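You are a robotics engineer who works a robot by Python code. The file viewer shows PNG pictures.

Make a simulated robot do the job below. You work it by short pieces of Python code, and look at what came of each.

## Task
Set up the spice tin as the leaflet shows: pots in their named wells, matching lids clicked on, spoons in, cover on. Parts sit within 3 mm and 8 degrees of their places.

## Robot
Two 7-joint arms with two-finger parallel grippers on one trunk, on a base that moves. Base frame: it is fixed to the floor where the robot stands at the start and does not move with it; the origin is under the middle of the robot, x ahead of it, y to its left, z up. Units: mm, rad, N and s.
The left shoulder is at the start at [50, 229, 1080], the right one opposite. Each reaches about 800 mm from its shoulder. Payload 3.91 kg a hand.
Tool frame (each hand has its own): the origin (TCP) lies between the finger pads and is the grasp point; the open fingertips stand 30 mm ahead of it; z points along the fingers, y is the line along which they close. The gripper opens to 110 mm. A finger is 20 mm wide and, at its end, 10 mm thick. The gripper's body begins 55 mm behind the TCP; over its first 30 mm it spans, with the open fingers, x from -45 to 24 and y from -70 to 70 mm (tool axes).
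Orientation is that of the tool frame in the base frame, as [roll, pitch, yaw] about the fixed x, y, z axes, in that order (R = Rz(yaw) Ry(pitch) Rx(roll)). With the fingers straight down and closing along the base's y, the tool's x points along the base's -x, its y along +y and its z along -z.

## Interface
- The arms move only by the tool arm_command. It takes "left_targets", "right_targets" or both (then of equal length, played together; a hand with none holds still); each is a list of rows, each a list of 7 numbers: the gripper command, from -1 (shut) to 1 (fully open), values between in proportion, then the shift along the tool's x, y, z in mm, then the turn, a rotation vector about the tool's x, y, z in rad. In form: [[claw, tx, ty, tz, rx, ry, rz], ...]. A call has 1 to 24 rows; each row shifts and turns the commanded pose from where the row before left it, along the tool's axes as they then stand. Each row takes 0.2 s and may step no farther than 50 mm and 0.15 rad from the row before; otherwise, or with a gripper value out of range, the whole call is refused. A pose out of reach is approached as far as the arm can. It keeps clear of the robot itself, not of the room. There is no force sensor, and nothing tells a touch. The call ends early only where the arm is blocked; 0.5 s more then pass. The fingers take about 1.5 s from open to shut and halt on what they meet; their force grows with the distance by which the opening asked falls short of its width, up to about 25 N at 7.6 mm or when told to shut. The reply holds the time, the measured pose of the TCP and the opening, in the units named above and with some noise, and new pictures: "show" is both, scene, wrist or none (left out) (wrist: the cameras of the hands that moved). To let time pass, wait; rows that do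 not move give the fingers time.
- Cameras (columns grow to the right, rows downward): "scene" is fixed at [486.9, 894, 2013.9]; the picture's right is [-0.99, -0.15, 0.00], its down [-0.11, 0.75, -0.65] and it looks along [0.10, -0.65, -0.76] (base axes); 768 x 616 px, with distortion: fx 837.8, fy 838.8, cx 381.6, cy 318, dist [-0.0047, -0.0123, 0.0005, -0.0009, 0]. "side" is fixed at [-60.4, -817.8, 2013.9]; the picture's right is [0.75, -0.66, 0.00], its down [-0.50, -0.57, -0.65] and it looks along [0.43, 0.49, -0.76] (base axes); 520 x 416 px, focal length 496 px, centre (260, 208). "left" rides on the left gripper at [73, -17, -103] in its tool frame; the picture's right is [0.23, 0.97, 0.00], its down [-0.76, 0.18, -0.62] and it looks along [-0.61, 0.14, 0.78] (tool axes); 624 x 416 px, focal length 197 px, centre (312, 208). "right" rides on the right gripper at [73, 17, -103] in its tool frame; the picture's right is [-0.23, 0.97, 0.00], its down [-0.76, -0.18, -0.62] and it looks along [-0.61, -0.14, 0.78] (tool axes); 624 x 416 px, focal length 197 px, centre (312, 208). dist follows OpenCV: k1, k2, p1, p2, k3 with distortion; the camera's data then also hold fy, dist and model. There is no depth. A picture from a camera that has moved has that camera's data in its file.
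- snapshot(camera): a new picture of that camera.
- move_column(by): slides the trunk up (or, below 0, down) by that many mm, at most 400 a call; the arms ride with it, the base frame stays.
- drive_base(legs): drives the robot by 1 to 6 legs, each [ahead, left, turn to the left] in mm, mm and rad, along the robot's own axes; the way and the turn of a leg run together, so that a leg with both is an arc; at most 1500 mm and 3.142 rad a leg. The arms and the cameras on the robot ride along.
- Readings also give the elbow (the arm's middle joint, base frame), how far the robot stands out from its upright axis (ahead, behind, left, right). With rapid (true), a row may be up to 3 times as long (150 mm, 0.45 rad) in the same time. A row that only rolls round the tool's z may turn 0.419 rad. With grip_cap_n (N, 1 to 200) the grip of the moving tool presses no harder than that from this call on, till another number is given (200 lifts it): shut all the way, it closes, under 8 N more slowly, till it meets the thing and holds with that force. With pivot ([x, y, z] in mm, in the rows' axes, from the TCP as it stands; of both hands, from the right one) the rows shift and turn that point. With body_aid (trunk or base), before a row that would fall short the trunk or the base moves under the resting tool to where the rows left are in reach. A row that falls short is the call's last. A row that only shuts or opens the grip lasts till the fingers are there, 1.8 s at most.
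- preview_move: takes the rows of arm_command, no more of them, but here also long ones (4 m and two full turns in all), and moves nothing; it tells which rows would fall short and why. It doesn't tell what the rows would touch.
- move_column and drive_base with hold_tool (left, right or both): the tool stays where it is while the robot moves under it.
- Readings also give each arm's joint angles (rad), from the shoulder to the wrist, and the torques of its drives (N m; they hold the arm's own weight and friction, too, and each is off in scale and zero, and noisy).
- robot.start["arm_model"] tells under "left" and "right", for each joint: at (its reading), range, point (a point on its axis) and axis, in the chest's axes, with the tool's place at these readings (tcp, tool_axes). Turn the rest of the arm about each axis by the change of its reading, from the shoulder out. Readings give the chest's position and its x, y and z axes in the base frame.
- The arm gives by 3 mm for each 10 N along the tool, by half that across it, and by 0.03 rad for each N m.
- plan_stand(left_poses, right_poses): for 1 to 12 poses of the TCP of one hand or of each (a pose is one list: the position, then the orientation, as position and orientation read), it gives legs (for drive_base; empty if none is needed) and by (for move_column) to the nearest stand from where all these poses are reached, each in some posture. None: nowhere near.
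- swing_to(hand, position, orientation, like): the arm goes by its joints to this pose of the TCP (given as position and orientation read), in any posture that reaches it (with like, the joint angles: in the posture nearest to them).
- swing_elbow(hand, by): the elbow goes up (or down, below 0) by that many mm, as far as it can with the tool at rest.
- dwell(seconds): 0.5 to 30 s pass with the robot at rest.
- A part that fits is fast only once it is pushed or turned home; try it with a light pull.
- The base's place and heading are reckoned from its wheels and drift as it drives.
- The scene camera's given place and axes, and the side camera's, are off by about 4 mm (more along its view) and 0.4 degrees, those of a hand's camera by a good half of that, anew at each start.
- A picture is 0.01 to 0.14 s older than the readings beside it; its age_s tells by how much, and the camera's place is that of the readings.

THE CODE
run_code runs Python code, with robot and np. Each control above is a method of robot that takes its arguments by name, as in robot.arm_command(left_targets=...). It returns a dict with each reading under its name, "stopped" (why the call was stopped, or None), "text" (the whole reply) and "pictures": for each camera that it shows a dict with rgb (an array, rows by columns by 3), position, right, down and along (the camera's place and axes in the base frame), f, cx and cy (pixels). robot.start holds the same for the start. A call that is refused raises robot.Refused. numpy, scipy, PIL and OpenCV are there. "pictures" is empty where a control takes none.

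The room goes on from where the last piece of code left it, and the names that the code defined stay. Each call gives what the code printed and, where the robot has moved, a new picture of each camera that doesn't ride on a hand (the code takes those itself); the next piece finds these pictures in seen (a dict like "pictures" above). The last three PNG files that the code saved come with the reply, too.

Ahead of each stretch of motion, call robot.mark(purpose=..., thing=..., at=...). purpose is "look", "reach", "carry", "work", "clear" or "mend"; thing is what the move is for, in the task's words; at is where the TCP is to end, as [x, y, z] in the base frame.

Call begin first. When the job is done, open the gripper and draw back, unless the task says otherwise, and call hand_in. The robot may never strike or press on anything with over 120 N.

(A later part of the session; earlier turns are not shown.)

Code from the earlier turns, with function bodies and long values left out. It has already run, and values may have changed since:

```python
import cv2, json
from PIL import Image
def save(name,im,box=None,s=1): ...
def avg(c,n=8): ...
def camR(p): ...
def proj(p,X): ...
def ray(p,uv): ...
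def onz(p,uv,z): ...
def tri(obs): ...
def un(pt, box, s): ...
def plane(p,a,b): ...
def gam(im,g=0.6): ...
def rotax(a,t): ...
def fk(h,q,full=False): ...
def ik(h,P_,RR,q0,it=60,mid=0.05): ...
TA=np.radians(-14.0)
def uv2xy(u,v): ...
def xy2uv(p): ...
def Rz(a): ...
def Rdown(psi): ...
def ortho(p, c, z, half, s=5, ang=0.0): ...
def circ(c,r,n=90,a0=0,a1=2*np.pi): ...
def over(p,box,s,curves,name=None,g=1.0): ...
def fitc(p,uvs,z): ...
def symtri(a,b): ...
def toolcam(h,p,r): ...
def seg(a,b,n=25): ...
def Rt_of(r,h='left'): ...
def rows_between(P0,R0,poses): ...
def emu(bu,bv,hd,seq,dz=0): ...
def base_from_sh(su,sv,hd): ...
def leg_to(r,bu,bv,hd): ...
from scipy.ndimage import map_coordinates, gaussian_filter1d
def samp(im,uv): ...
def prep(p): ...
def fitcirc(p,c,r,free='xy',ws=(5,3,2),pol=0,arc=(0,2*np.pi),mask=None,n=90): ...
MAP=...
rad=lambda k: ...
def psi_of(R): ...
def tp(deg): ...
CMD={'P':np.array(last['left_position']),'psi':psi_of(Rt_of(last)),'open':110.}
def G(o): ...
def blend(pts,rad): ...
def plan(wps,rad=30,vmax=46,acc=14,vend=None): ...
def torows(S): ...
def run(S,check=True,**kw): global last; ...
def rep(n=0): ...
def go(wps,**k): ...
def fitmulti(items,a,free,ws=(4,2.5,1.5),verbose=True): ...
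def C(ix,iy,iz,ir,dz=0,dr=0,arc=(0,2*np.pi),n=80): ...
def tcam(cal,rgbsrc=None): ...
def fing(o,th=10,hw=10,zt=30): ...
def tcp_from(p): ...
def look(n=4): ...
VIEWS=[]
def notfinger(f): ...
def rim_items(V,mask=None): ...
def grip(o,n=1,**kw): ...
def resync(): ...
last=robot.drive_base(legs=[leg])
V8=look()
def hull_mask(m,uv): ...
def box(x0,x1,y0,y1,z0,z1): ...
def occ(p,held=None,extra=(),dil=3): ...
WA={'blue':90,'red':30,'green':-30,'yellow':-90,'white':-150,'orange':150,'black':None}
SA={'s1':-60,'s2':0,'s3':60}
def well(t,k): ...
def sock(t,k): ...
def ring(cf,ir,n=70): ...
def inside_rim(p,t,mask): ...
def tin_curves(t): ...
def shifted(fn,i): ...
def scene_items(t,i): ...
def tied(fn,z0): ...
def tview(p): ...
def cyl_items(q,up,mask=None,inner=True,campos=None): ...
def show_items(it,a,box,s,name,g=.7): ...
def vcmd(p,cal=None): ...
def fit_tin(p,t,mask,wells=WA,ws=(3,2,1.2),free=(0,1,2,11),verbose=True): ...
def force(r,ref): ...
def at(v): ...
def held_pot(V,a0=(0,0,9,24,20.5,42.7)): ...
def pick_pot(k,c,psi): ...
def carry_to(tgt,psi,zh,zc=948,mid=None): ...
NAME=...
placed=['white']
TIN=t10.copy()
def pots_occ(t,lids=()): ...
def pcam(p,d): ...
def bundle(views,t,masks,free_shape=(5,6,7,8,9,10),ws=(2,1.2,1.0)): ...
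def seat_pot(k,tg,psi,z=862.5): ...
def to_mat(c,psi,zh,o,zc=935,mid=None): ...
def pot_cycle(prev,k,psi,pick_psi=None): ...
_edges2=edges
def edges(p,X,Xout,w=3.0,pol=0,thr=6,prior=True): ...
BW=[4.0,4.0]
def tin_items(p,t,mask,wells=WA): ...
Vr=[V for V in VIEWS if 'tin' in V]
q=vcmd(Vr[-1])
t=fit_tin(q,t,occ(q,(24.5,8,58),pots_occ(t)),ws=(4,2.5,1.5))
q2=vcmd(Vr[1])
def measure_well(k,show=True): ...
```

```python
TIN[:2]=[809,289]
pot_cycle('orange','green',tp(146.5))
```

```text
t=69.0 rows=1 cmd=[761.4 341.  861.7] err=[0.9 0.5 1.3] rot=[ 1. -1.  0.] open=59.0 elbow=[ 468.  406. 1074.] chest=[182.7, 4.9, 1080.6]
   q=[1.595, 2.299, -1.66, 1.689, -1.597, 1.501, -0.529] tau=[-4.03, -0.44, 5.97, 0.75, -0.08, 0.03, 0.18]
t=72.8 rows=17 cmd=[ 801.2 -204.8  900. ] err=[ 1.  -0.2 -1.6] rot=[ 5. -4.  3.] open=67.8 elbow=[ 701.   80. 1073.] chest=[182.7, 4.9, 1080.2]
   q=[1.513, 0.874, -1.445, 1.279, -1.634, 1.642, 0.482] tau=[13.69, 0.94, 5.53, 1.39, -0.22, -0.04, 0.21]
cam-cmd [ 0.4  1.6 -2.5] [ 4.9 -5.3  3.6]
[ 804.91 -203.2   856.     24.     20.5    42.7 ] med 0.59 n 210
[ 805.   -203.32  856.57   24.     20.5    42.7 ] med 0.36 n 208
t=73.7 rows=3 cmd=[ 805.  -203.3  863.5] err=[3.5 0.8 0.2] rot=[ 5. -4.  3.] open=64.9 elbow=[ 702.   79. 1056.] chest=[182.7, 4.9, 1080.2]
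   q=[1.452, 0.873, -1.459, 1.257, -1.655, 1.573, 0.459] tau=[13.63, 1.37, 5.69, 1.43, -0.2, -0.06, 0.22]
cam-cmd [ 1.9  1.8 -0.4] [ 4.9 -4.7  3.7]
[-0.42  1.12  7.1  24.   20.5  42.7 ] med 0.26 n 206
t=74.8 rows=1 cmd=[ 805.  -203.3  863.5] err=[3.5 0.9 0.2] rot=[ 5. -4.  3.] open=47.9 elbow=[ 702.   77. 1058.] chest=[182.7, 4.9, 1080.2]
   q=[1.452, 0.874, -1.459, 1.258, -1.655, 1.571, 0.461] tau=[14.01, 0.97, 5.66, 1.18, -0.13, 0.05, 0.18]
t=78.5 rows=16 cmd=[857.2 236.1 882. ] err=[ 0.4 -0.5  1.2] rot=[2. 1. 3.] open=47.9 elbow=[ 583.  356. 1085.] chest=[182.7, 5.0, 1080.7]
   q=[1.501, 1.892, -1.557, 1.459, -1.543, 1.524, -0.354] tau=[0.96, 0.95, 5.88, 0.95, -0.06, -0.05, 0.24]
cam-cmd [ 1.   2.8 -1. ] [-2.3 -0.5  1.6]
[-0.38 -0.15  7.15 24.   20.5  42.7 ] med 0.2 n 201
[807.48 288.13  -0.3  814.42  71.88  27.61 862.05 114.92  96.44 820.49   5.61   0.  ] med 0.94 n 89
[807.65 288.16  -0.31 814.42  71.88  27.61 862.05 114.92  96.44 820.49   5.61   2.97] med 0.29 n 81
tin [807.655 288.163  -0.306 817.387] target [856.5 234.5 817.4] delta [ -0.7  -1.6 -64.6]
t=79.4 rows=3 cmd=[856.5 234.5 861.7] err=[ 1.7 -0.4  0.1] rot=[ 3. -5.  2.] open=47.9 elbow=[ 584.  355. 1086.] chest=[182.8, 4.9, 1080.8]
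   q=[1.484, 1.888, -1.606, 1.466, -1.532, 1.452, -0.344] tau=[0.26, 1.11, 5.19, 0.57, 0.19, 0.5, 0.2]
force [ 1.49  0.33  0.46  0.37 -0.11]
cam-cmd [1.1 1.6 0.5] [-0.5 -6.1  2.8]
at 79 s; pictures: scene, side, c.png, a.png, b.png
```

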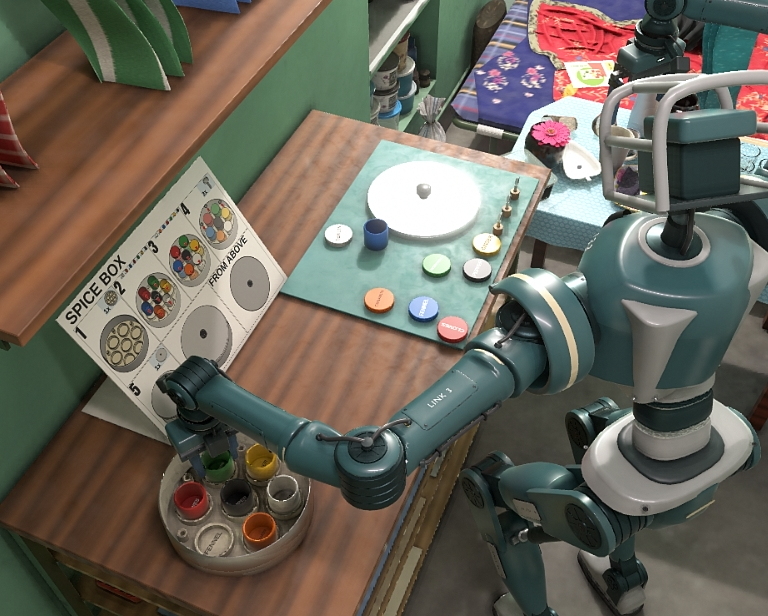

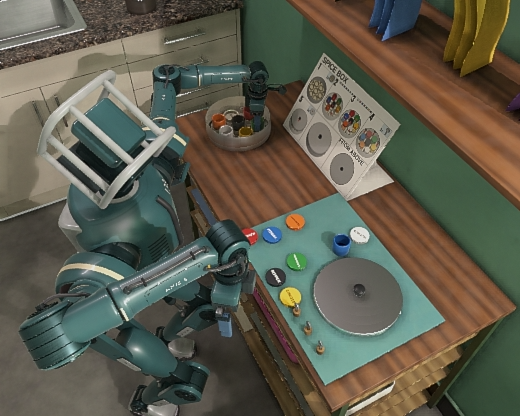

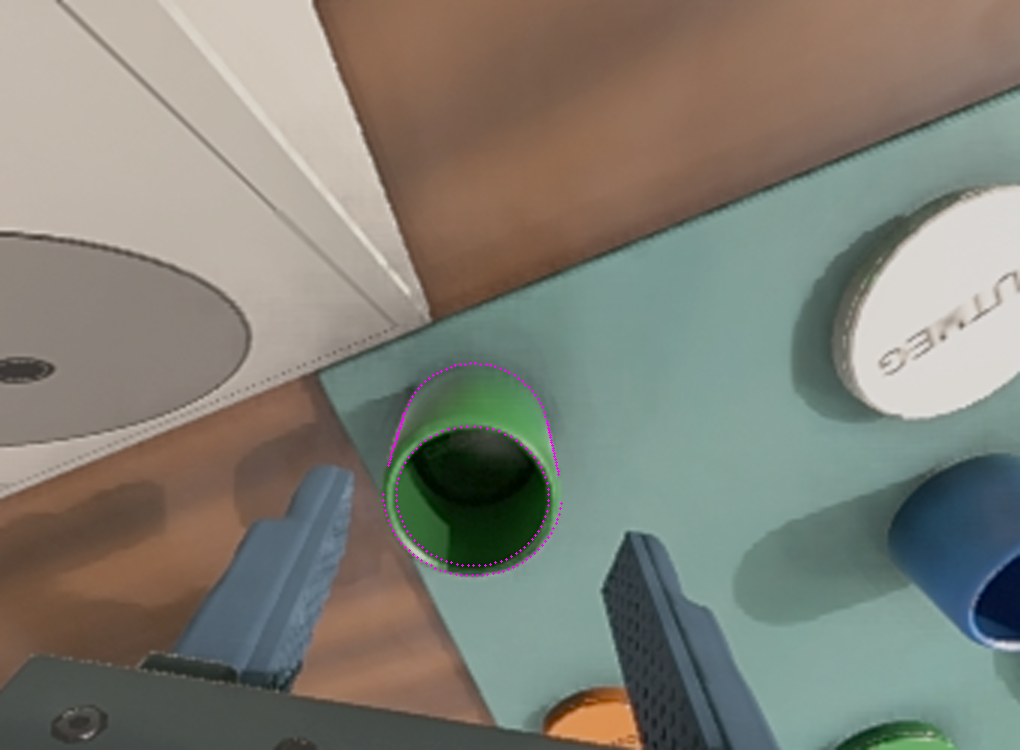

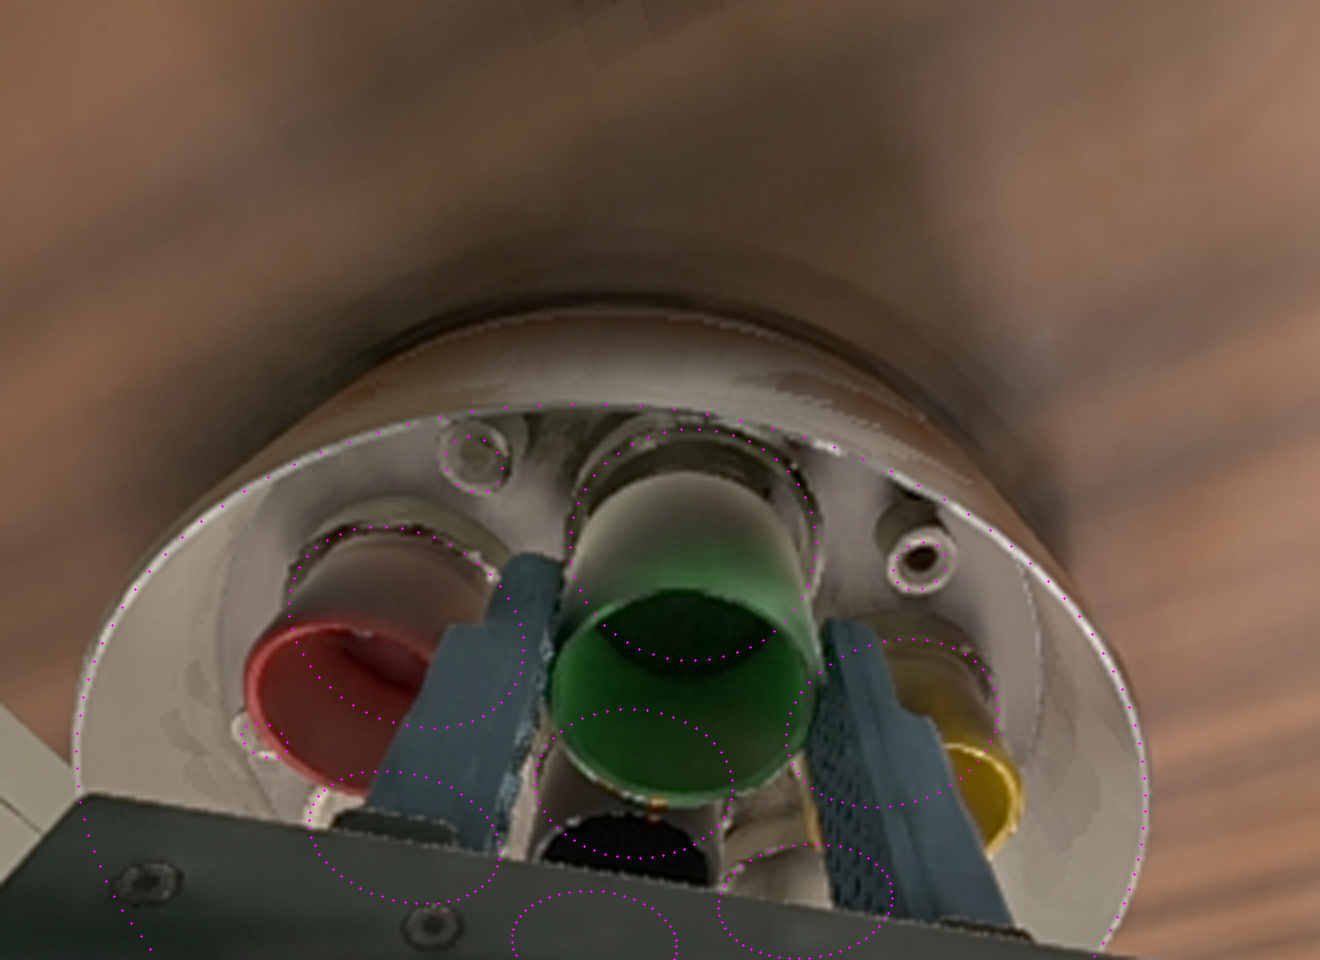

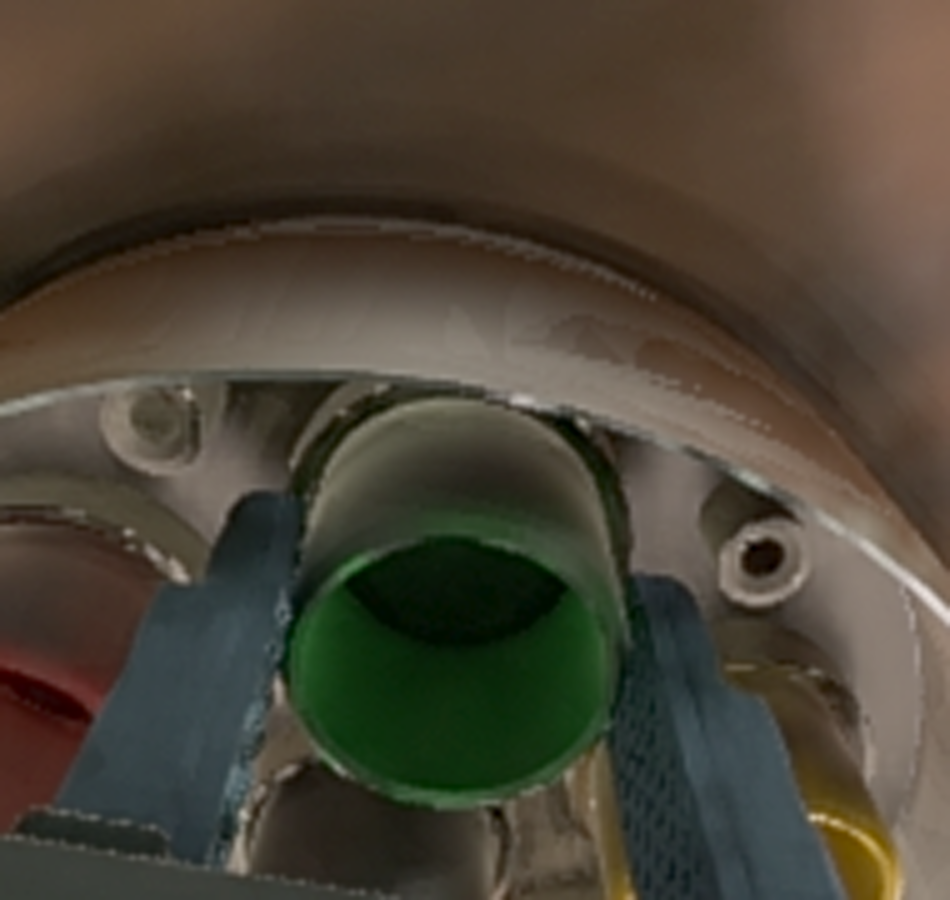

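```python
TIN[:2]=[808.3,288.5]
pot_cycle('green','blue',tp(86.5))
```

```text
t=80.4 rows=1 cmd=[856.5 234.5 861.7] err=[1.1 0.7 0. ] rot=[ 3. -5.  2.] open=58.8 elbow=[ 582.  356. 1086.] chest=[182.7, 4.9, 1080.7]
   q=[1.482, 1.894, -1.607, 1.471, -1.532, 1.45, -0.344] tau=[1.03, 0.8, 6.27, 0.05, -0.07, 0.08, 0.15]
t=84.5 rows=18 cmd=[ 681. -332.  900.] err=[ 0.6 -0.6 -0.9] rot=[ 0.  4. -2.] open=68.1 elbow=[ 674.  -33. 1073.] chest=[183.9, 4.3, 1085.1]
   q=[1.518, 0.503, -1.459, 1.206, -1.644, 1.635, -0.271] tau=[15.98, 0.59, 5.76, 1.44, -0.12, -0.04, 0.24]
cam-cmd [0.7 1.8 0.2] [-0.3  0.5  1.1]
[ 682.03 -332.67  856.     24.     20.5    42.7 ] med 0.56 n 210
[ 682.04 -332.7   856.11   24.     20.5    42.7 ] med 0.42 n 210
t=85.4 rows=3 cmd=[ 682.  -332.7  863.5] err=[ 0.5 -1.9 -1.4] rot=[ 0.  4. -2.] open=64.0 elbow=[ 669.  -33. 1058.] chest=[184.0, 4.2, 1085.1]
   q=[1.461, 0.496, -1.478, 1.19, -1.674, 1.573, -0.279] tau=[16.29, 0.35, 5.51, 1.65, -0.17, -0.06, 0.23]
cam-cmd [ 1.1 -0.   0.6] [-0.7  2.6  2. ]
[-0.32 -0.21  7.31 24.   20.5  42.7 ] med 0.3 n 204
t=86.5 rows=1 cmd=[ 682.  -332.7  863.5] err=[ 0.6 -1.1  0.7] rot=[-0.  2. -2.] open=47.7 elbow=[ 672.  -32. 1053.] chest=[183.9, 4.2, 1085.1]
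   q=[1.461, 0.499, -1.478, 1.194, -1.674, 1.573, -0.279] tau=[15.67, 0.64, 5.51, 1.4, -0.1, 0.03, 0.19]
t=91.2 rows=21 cmd=[829.2 357.1 882. ] err=[0.9 0.5 1.1] rot=[-0.  2. -2.] open=47.7 elbow=[ 530.  387. 1077.] chest=[183.6, 4.9, 1080.6]
   q=[1.6, 2.087, -1.6, 1.344, -1.583, 1.564, -1.712] tau=[-1.51, -0.89, 5.78, 0.53, 0.0, -0.02, 0.23]
cam-cmd [1.6 1.9 1.8] [-2.1  1.2 -0.1]
[-0.63 -0.03  9.38 24.   20.5  42.7 ] med 0.29 n 180
[808.12 289.02  -0.3  814.42  71.88  27.61 862.05 114.92  96.44 820.49   5.61   0.  ] med 0.65 n 125
[807.93 289.41  -0.31 814.42  71.88  27.61 862.05 114.92  96.44 820.49   5.61   0.29] med 0.23 n 84
tin [807.929 289.414  -0.307 814.711] target [829.4 357.  814.7] delta [  0.1  -0.1 -67.3]
t=92.0 rows=3 cmd=[829.4 357.  861.7] err=[ 0.6 -0.   2.1] rot=[-5. -0. -1.] open=47.7 elbow=[ 532.  387. 1070.] chest=[183.6, 5.0, 1081.8]
   q=[1.644, 2.086, -1.677, 1.339, -1.592, 1.522, -1.716] tau=[-2.6, 0.05, 5.43, 0.64, -0.63, -0.07, 0.24]
force [ 1.25  0.06  0.84 -0.48 -0.15]
cam-cmd [1.8 1.1 0.9] [-5.2  1.5 -0.2]
at 92 s; pictures: scene, side, c.png, a.png, b.png
```

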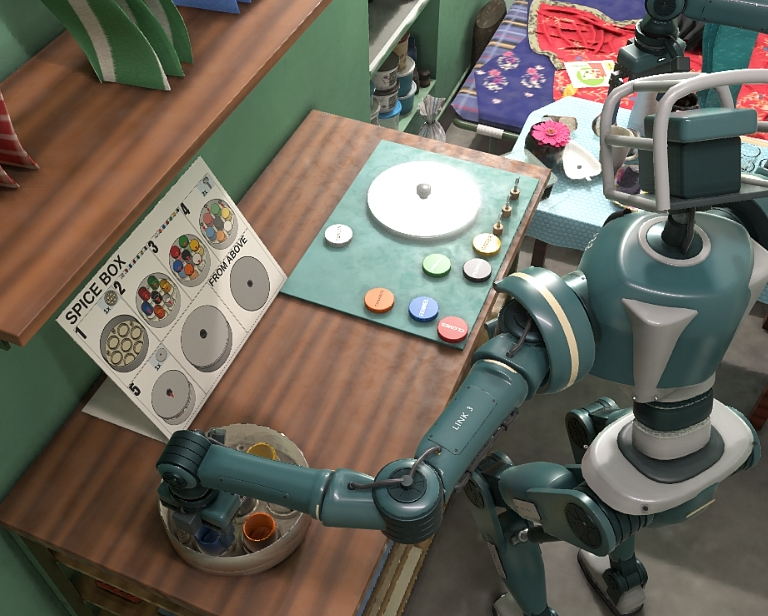

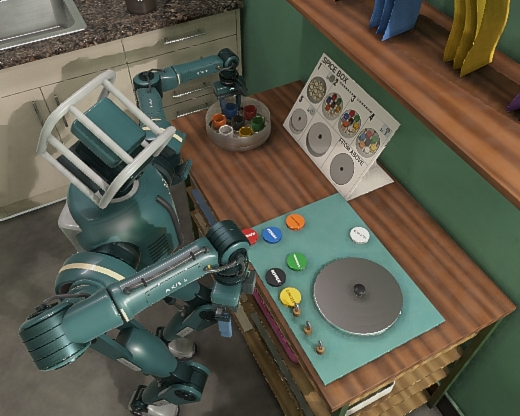

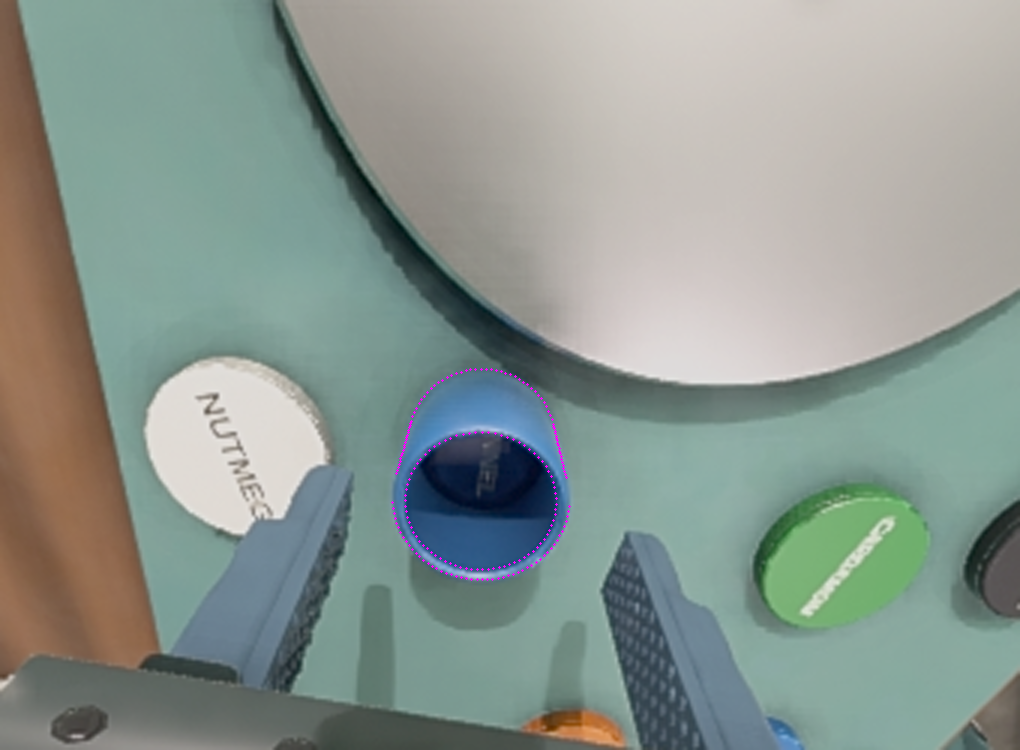

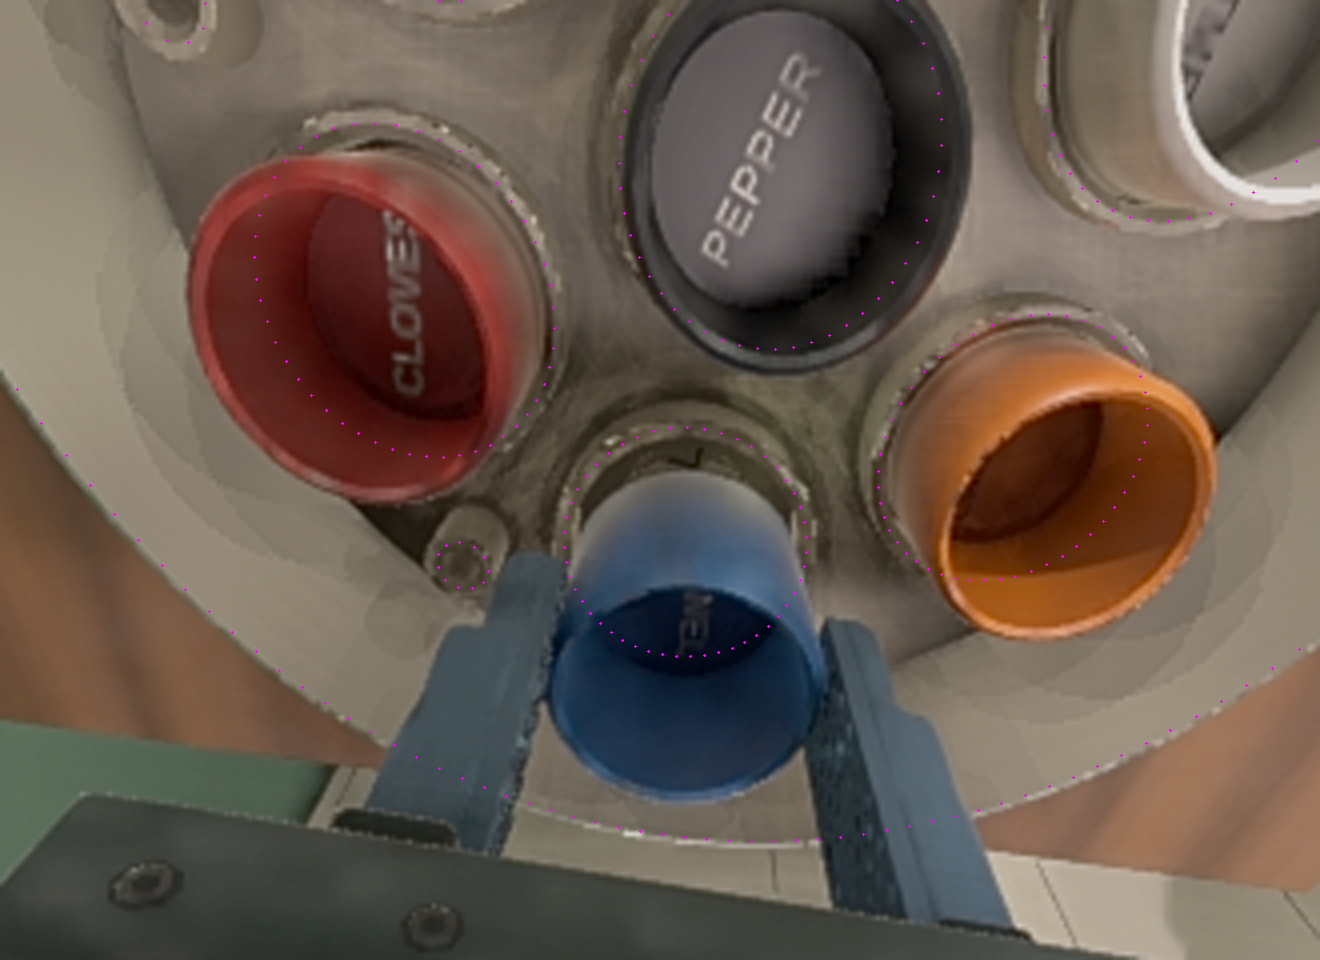

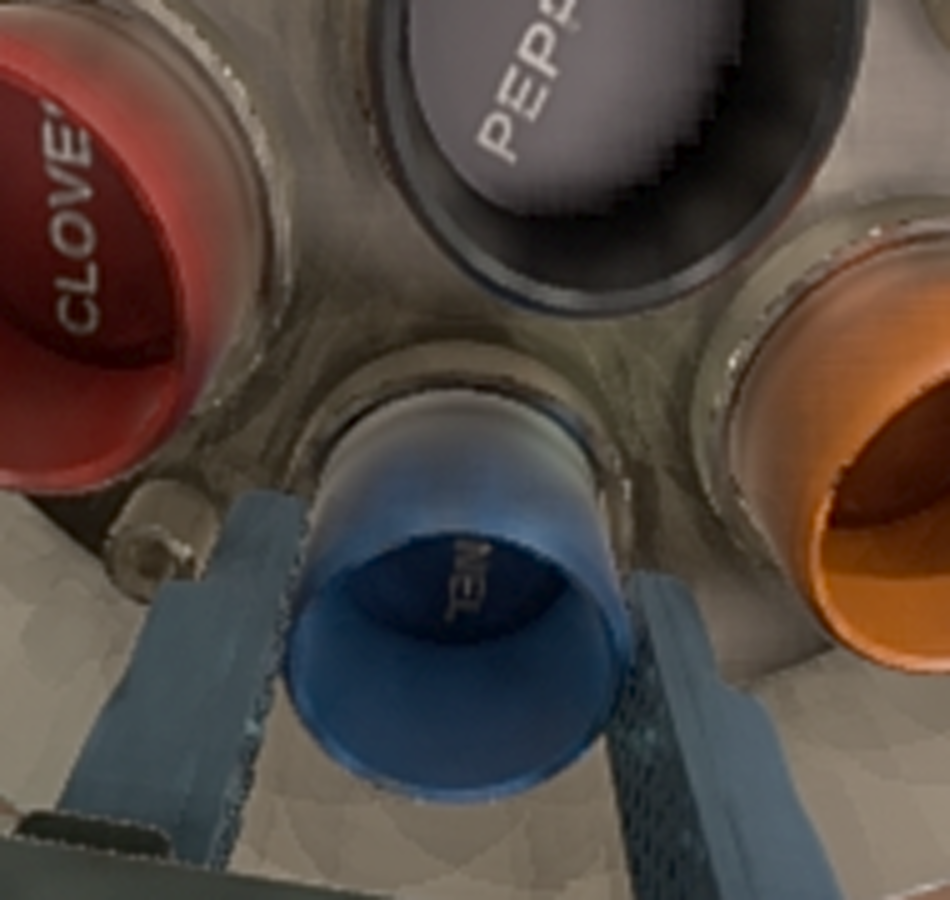

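```python
iA=[i for i,V in enumerate(VIEWS) if V is V8][0]
MV=[V for V in VIEWS[iA:] if V['cmd'][1]<0 and V['cmd'][2]>890]
print([(V['cmd'].round(),round(np.degrees(V['psi']-TA))) for V in MV])
def lid_items(q,up,mask=None):
    """a=[x,y,ztop,r,_,h]: far top arc and near bottom arc (the outline)"""
    cp=q['position']
    def near(a): return np.arctan2(cp[1]-a[1],cp[0]-a[0]),np.arccos(min(.999,a[3]/np.hypot(cp[0]-a[0],cp[1]-a[1])))
    def bot(a):
        d,w=near(a); c=[a[0],a[1],a[2]-up*a[5]]; return circ(c,a[3],40,d-w,d+w),circ(c,a[3]+1,40,d-w,d+w)
    def far(a):
        d,w=near(a); c=a[:3]; return circ(c,a[3],60,d+w,d+2*np.pi-w),circ(c,a[3]+1,60,d+w,d+2*np.pi-w)
    return [(q,bot,0,mask),(q,far,0,mask)]
LID={}; ims=[]
for k,vi in [('white',[1,6,5]),('orange',[0,1,2,3]),('green',[0,3,4,6]),('yellow',[0]),('black',[0]),('blue',[0,1]),('red',[3])]:
    c=np.array(MAP['lid_'+k]); a=np.array([c[0],c[1]-2,819,28,0,10.]); its=[lid_items(vcmd(MV[i]),1,occ(MV[i])) for i in vi]
    a=fitmulti(sum(its,[]),a,[0,1],ws=(6,4),verbose=False)
    a=fitmulti(sum(its,[]),a,[0,1,2,3,5] if len(vi)>2 else [0,1],ws=(3,2,1.5)); LID[k]=a
    ims.append(cv2.putText(ortho(its[0][0][0],a,a[2],40,4,TA),k,(5,20),0,.7,(255,255,255),2))
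ims.append(ims[0]*0); Image.fromarray(np.vstack([np.hstack(ims[:4]),np.hstack(ims[4:])])).save('a.png')
show_items(lid_items(vcmd(MV[4]),1),LID['orange'],(150,150,240,230),12,'b.png')
show_items(lid_items(vcmd(MV[1]),1),LID['white'],(165,80,265,175),11,'c.png')
```

```text
[(array([ 542., -348.,  950.]), -44), (array([ 707., -260.,  905.]), 45), (array([ 729., -186.,  900.]), 26), (array([ 637., -242.,  900.]), 86), (array([ 618., -315.,  900.]), 146), (array([ 801., -205.,  900.]), 146), (array([ 681., -332.,  900.]), 86)]
[ 759.41 -337.53  819.16   28.65    0.      5.96] med 0.26 n 251
[ 652.6  -170.74  817.46   28.45    0.      5.1 ] med 0.31 n 371
[ 553.46 -279.63  820.08   28.21    0.     10.81] med 0.35 n 391
[ 457.81 -352.42  819.     28.      0.     10.  ] med 0.31 n 100
[ 472.07 -278.4   819.     28.      0.     10.  ] med 0.12 n 76
[ 565.47 -164.12  819.     28.      0.     10.  ] med 0.26 n 133
[ 506.17 -119.12  819.     28.      0.     10.  ] med 0.14 n 50
at 92 s; pictures: a.png, b.png, c.png
```

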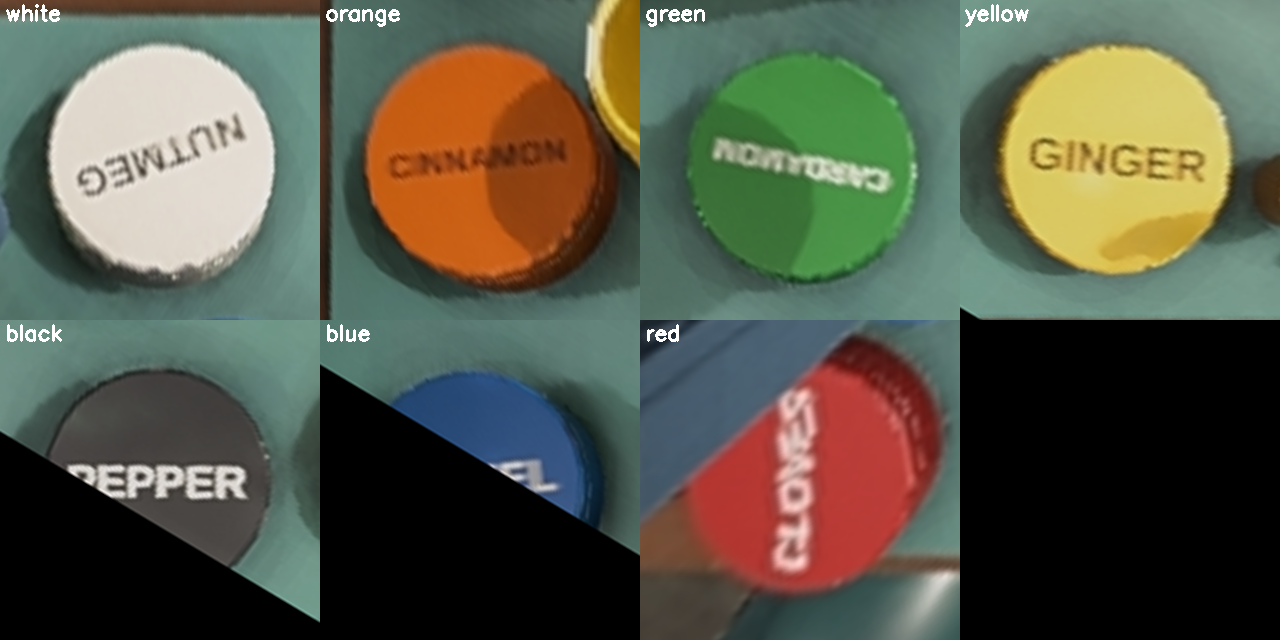

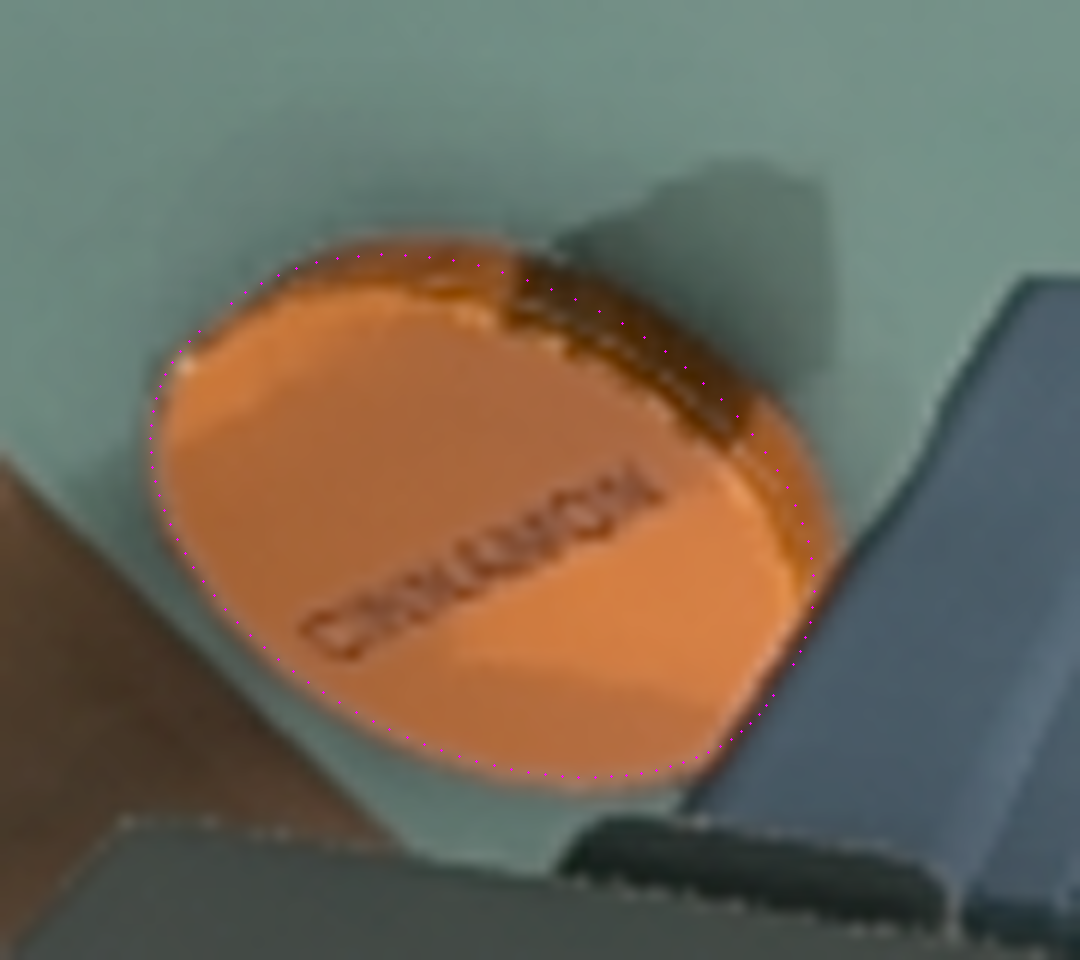

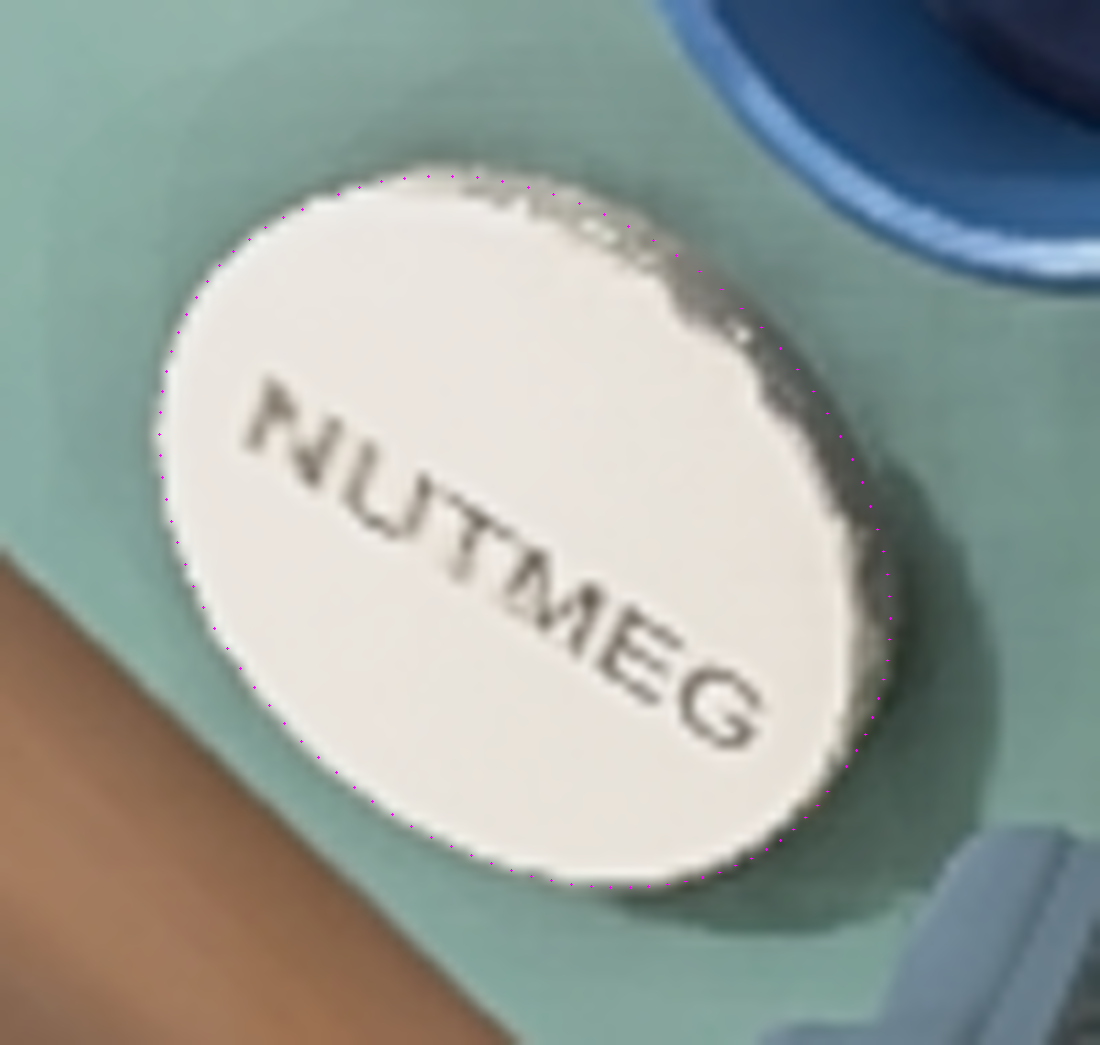

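```python
robot.mark(purpose='clear',thing='blue FENNEL pot',at=at([*CMD['P'][:2],925])); grip(59); placed.append('blue')
def lid_hover(k,psi):
    c=LID[k].copy(); c[2:]=[819.5,28.3,0,10.5]
    robot.mark(purpose='reach',thing=NAME[k]+' lid',at=at([c[0],c[1],839]))
    x,y=CMD['P'][:2]; m=[max(740,(x+c[0])/2),(y+c[1])/2]
    go([[x,y,915,CMD['psi'],CMD['open']],[m[0],m[1],925,(CMD['psi']+psi)/2,68],[c[0],c[1],888,psi,70],[c[0],c[1],868,psi,70]],rad=[12,100,10])
    V=look(); it=lid_items(vcmd(V),1,occ(V)); c2=fitmulti(it,c,[0,1],ws=(7,4)); c2=fitmulti(it,c2,[0,1,2],ws=(2.5,1.5))
    show_items(it,c2,(190,40,440,240),4,'c.png')
    if np.linalg.norm(c2[:3]-c[:3])>7: raise RuntimeError('lid not where expected')
    return c2
c=lid_hover('black',tp(86.5))
Vs=avg('scene',6); save('a.png',Vs['rgb'],(150,410,325,585),6)
```

```text
t=92.6 rows=1 cmd=[829.4 357.  861.7] err=[0.3 0.7 2.1] rot=[ 4.  3. -1.] open=58.6 elbow=[ 530.  387. 1070.] chest=[183.7, 5.2, 1081.7]
   q=[1.639, 2.086, -1.676, 1.342, -1.599, 1.522, -1.71] tau=[-2.54, -1.52, 6.01, 1.14, -0.14, 0.01, 0.26]
t=97.2 rows=21 cmd=[ 472.1 -278.4  868. ] err=[ 1.3  0.7 -1.1] rot=[4. 3. 5.] open=70.0 elbow=[ 665.  -47. 1070.] chest=[183.7, 5.2, 1082.1]
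   q=[1.531, 0.449, -1.606, 1.866, -1.614, 1.532, 0.454] tau=[12.68, 0.42, 6.01, 1.25, -0.18, -0.05, 0.13]
cam-cmd [ 1.7  2.6 -1.3] [4.8 2.9 3.8]
[ 470.88 -276.94  819.5    28.3     0.     10.5 ] med 0.26 n 100
[ 470.86 -277.37  820.7    28.3     0.     10.5 ] med 0.12 n 100
at 97 s; pictures: scene, side, c.png, a.png
```

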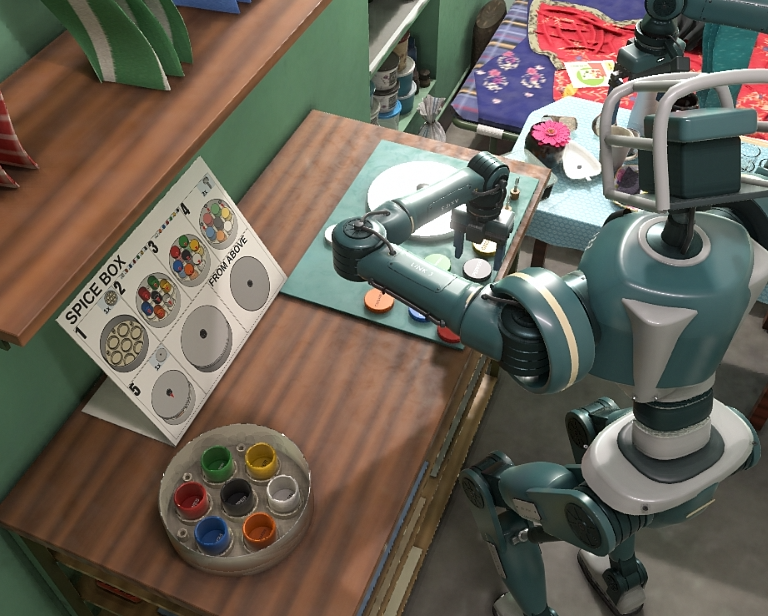

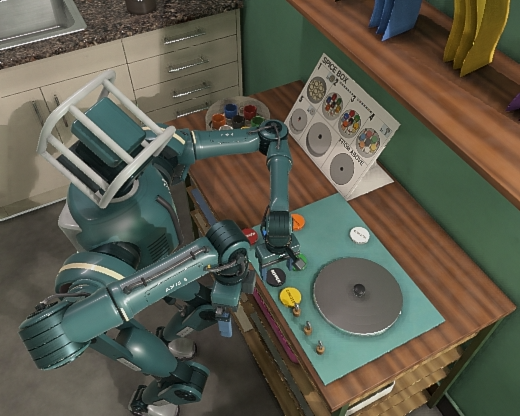

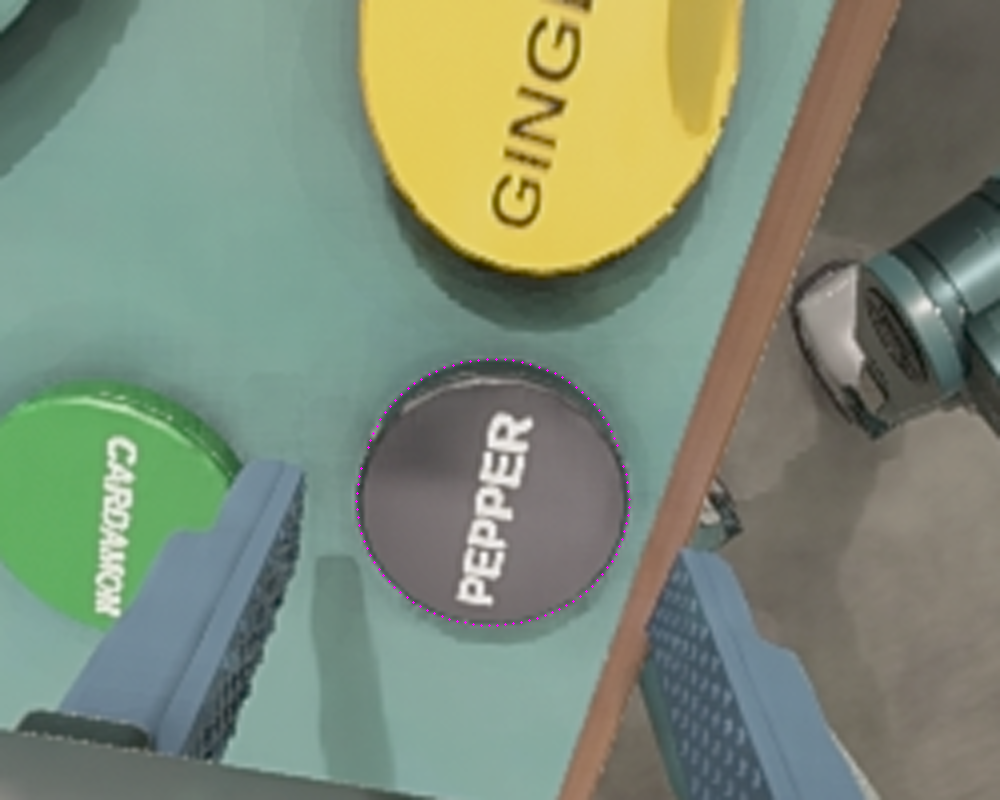

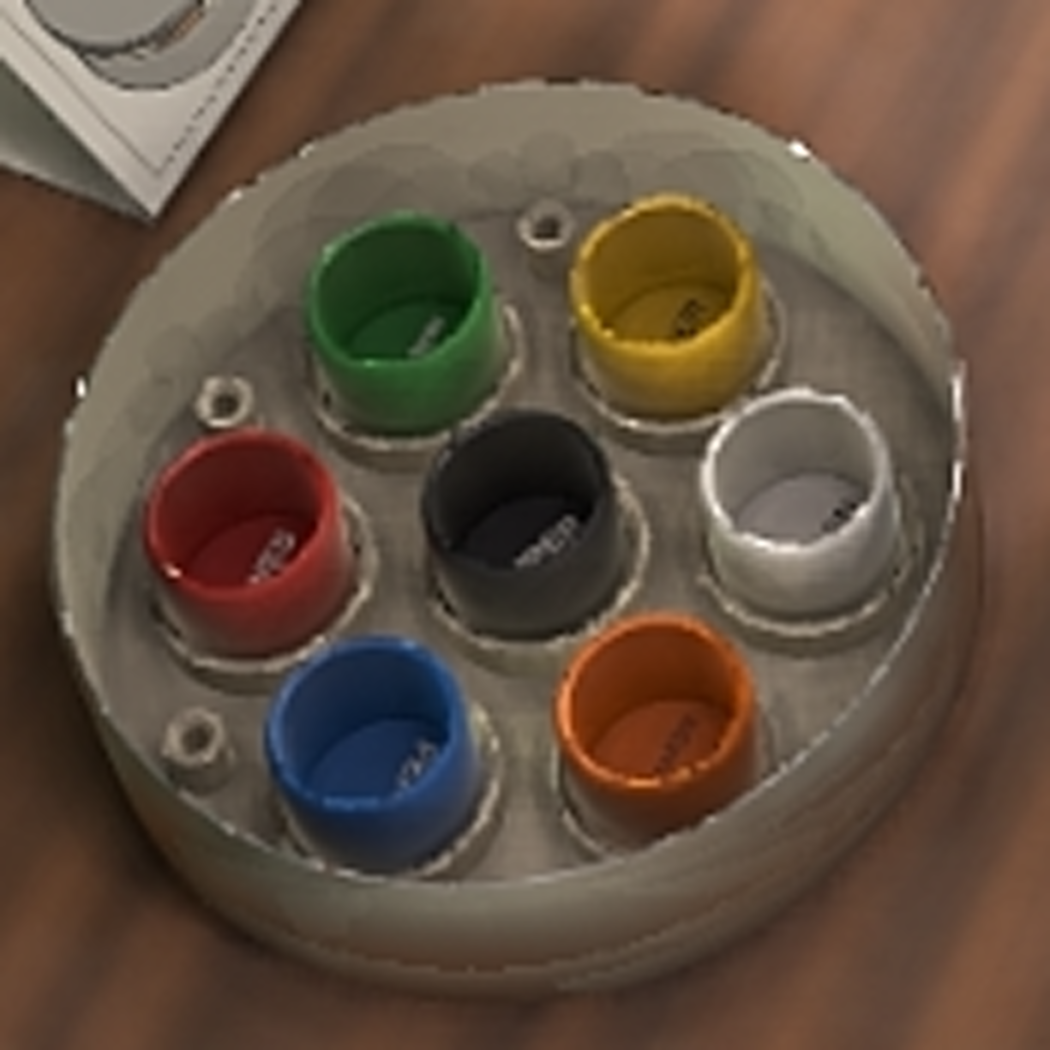

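```python
def held_lid(V,a0=(0,0,20,28.3,0,10.5)):
    it=lid_items(tview(V),-1,occ(V,dil=1)); a=fitmulti(it,a0,[0,1,2],ws=(4,2,1.2)); return a,it
def pick_lid(k,c,psi):
    z=c[2]+19.7; ref=last
    go([[c[0],c[1],856,psi,68],[c[0],c[1],z,psi,66]],rad=5,acc=10)
    F=force(last,ref); print('force',F)
    V=look(2); a,it=held_lid(V)
    if F[2]>8 or np.hypot(a[0],a[1])>4:
        save('a.png',V['rgb'],None,2); raise RuntimeError('lid not between the fingers')
    grip(0)
    if not 53<last['left_opening']<59: raise RuntimeError('bad grip')
pick_lid('black',c,tp(86.5))
w=well(TIN,'black'); robot.mark(purpose='carry',thing='black PEPPER lid',at=at([w[0],w[1],880]))
carry_to(w,tp(86.5),925,zc=935,mid=[745,0])
VL=look(6); al,it=held_lid(VL)
show_items(it,al,(250,110,380,230),8,'b.png')
save('a.png',gam(VL['rgb'],.7),(140,0,480,260),4)
```

```text
t=98.3 rows=3 cmd=[ 470.9 -277.4  840.4] err=[1.6 0.1 0.6] rot=[4. 3. 5.] open=66.9 elbow=[ 664.  -48. 1058.] chest=[183.7, 5.2, 1082.0]
   q=[1.487, 0.443, -1.639, 1.859, -1.669, 1.494, 0.454] tau=[12.9, 0.14, 5.94, 1.5, -0.18, -0.04, 0.18]
force [ 0.63  0.3  -0.02 -0.07  0.11]
cam-cmd [ 2.2  1.7 -0.4] [2.1 0.9 4.4]
[-0.94  0.71 22.17 28.3   0.   10.5 ] med 0.08 n 92
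t=99.3 rows=1 cmd=[ 470.9 -277.4  840.4] err=[ 1.6 -0.   0.5] rot=[3. 2. 5.] open=57.2 elbow=[ 664.  -48. 1058.] chest=[183.7, 5.2, 1082.0]
   q=[1.487, 0.445, -1.639, 1.859, -1.67, 1.494, 0.454] tau=[12.81, -0.07, 6.0, 1.37, -0.1, 0.0, 0.18]
t=103.9 rows=20 cmd=[808.3 288.5 925. ] err=[0.1 0.2 0.3] rot=[4. 2. 5.] open=57.2 elbow=[ 530.  389. 1076.] chest=[183.7, 5.2, 1081.5]
   q=[1.623, 2.1, -1.482, 1.606, -1.595, 1.71, -1.463] tau=[-1.75, -1.32, 6.0, 1.24, -0.05, -0.02, 0.22]
cam-cmd [-0.2  2.3  1.4] [2.5 1.9 4.8]
[-1.05  0.22 23.09 28.3   0.   10.5 ] med 0.2 n 75
at 104 s; pictures: scene, side, b.png, a.png
```

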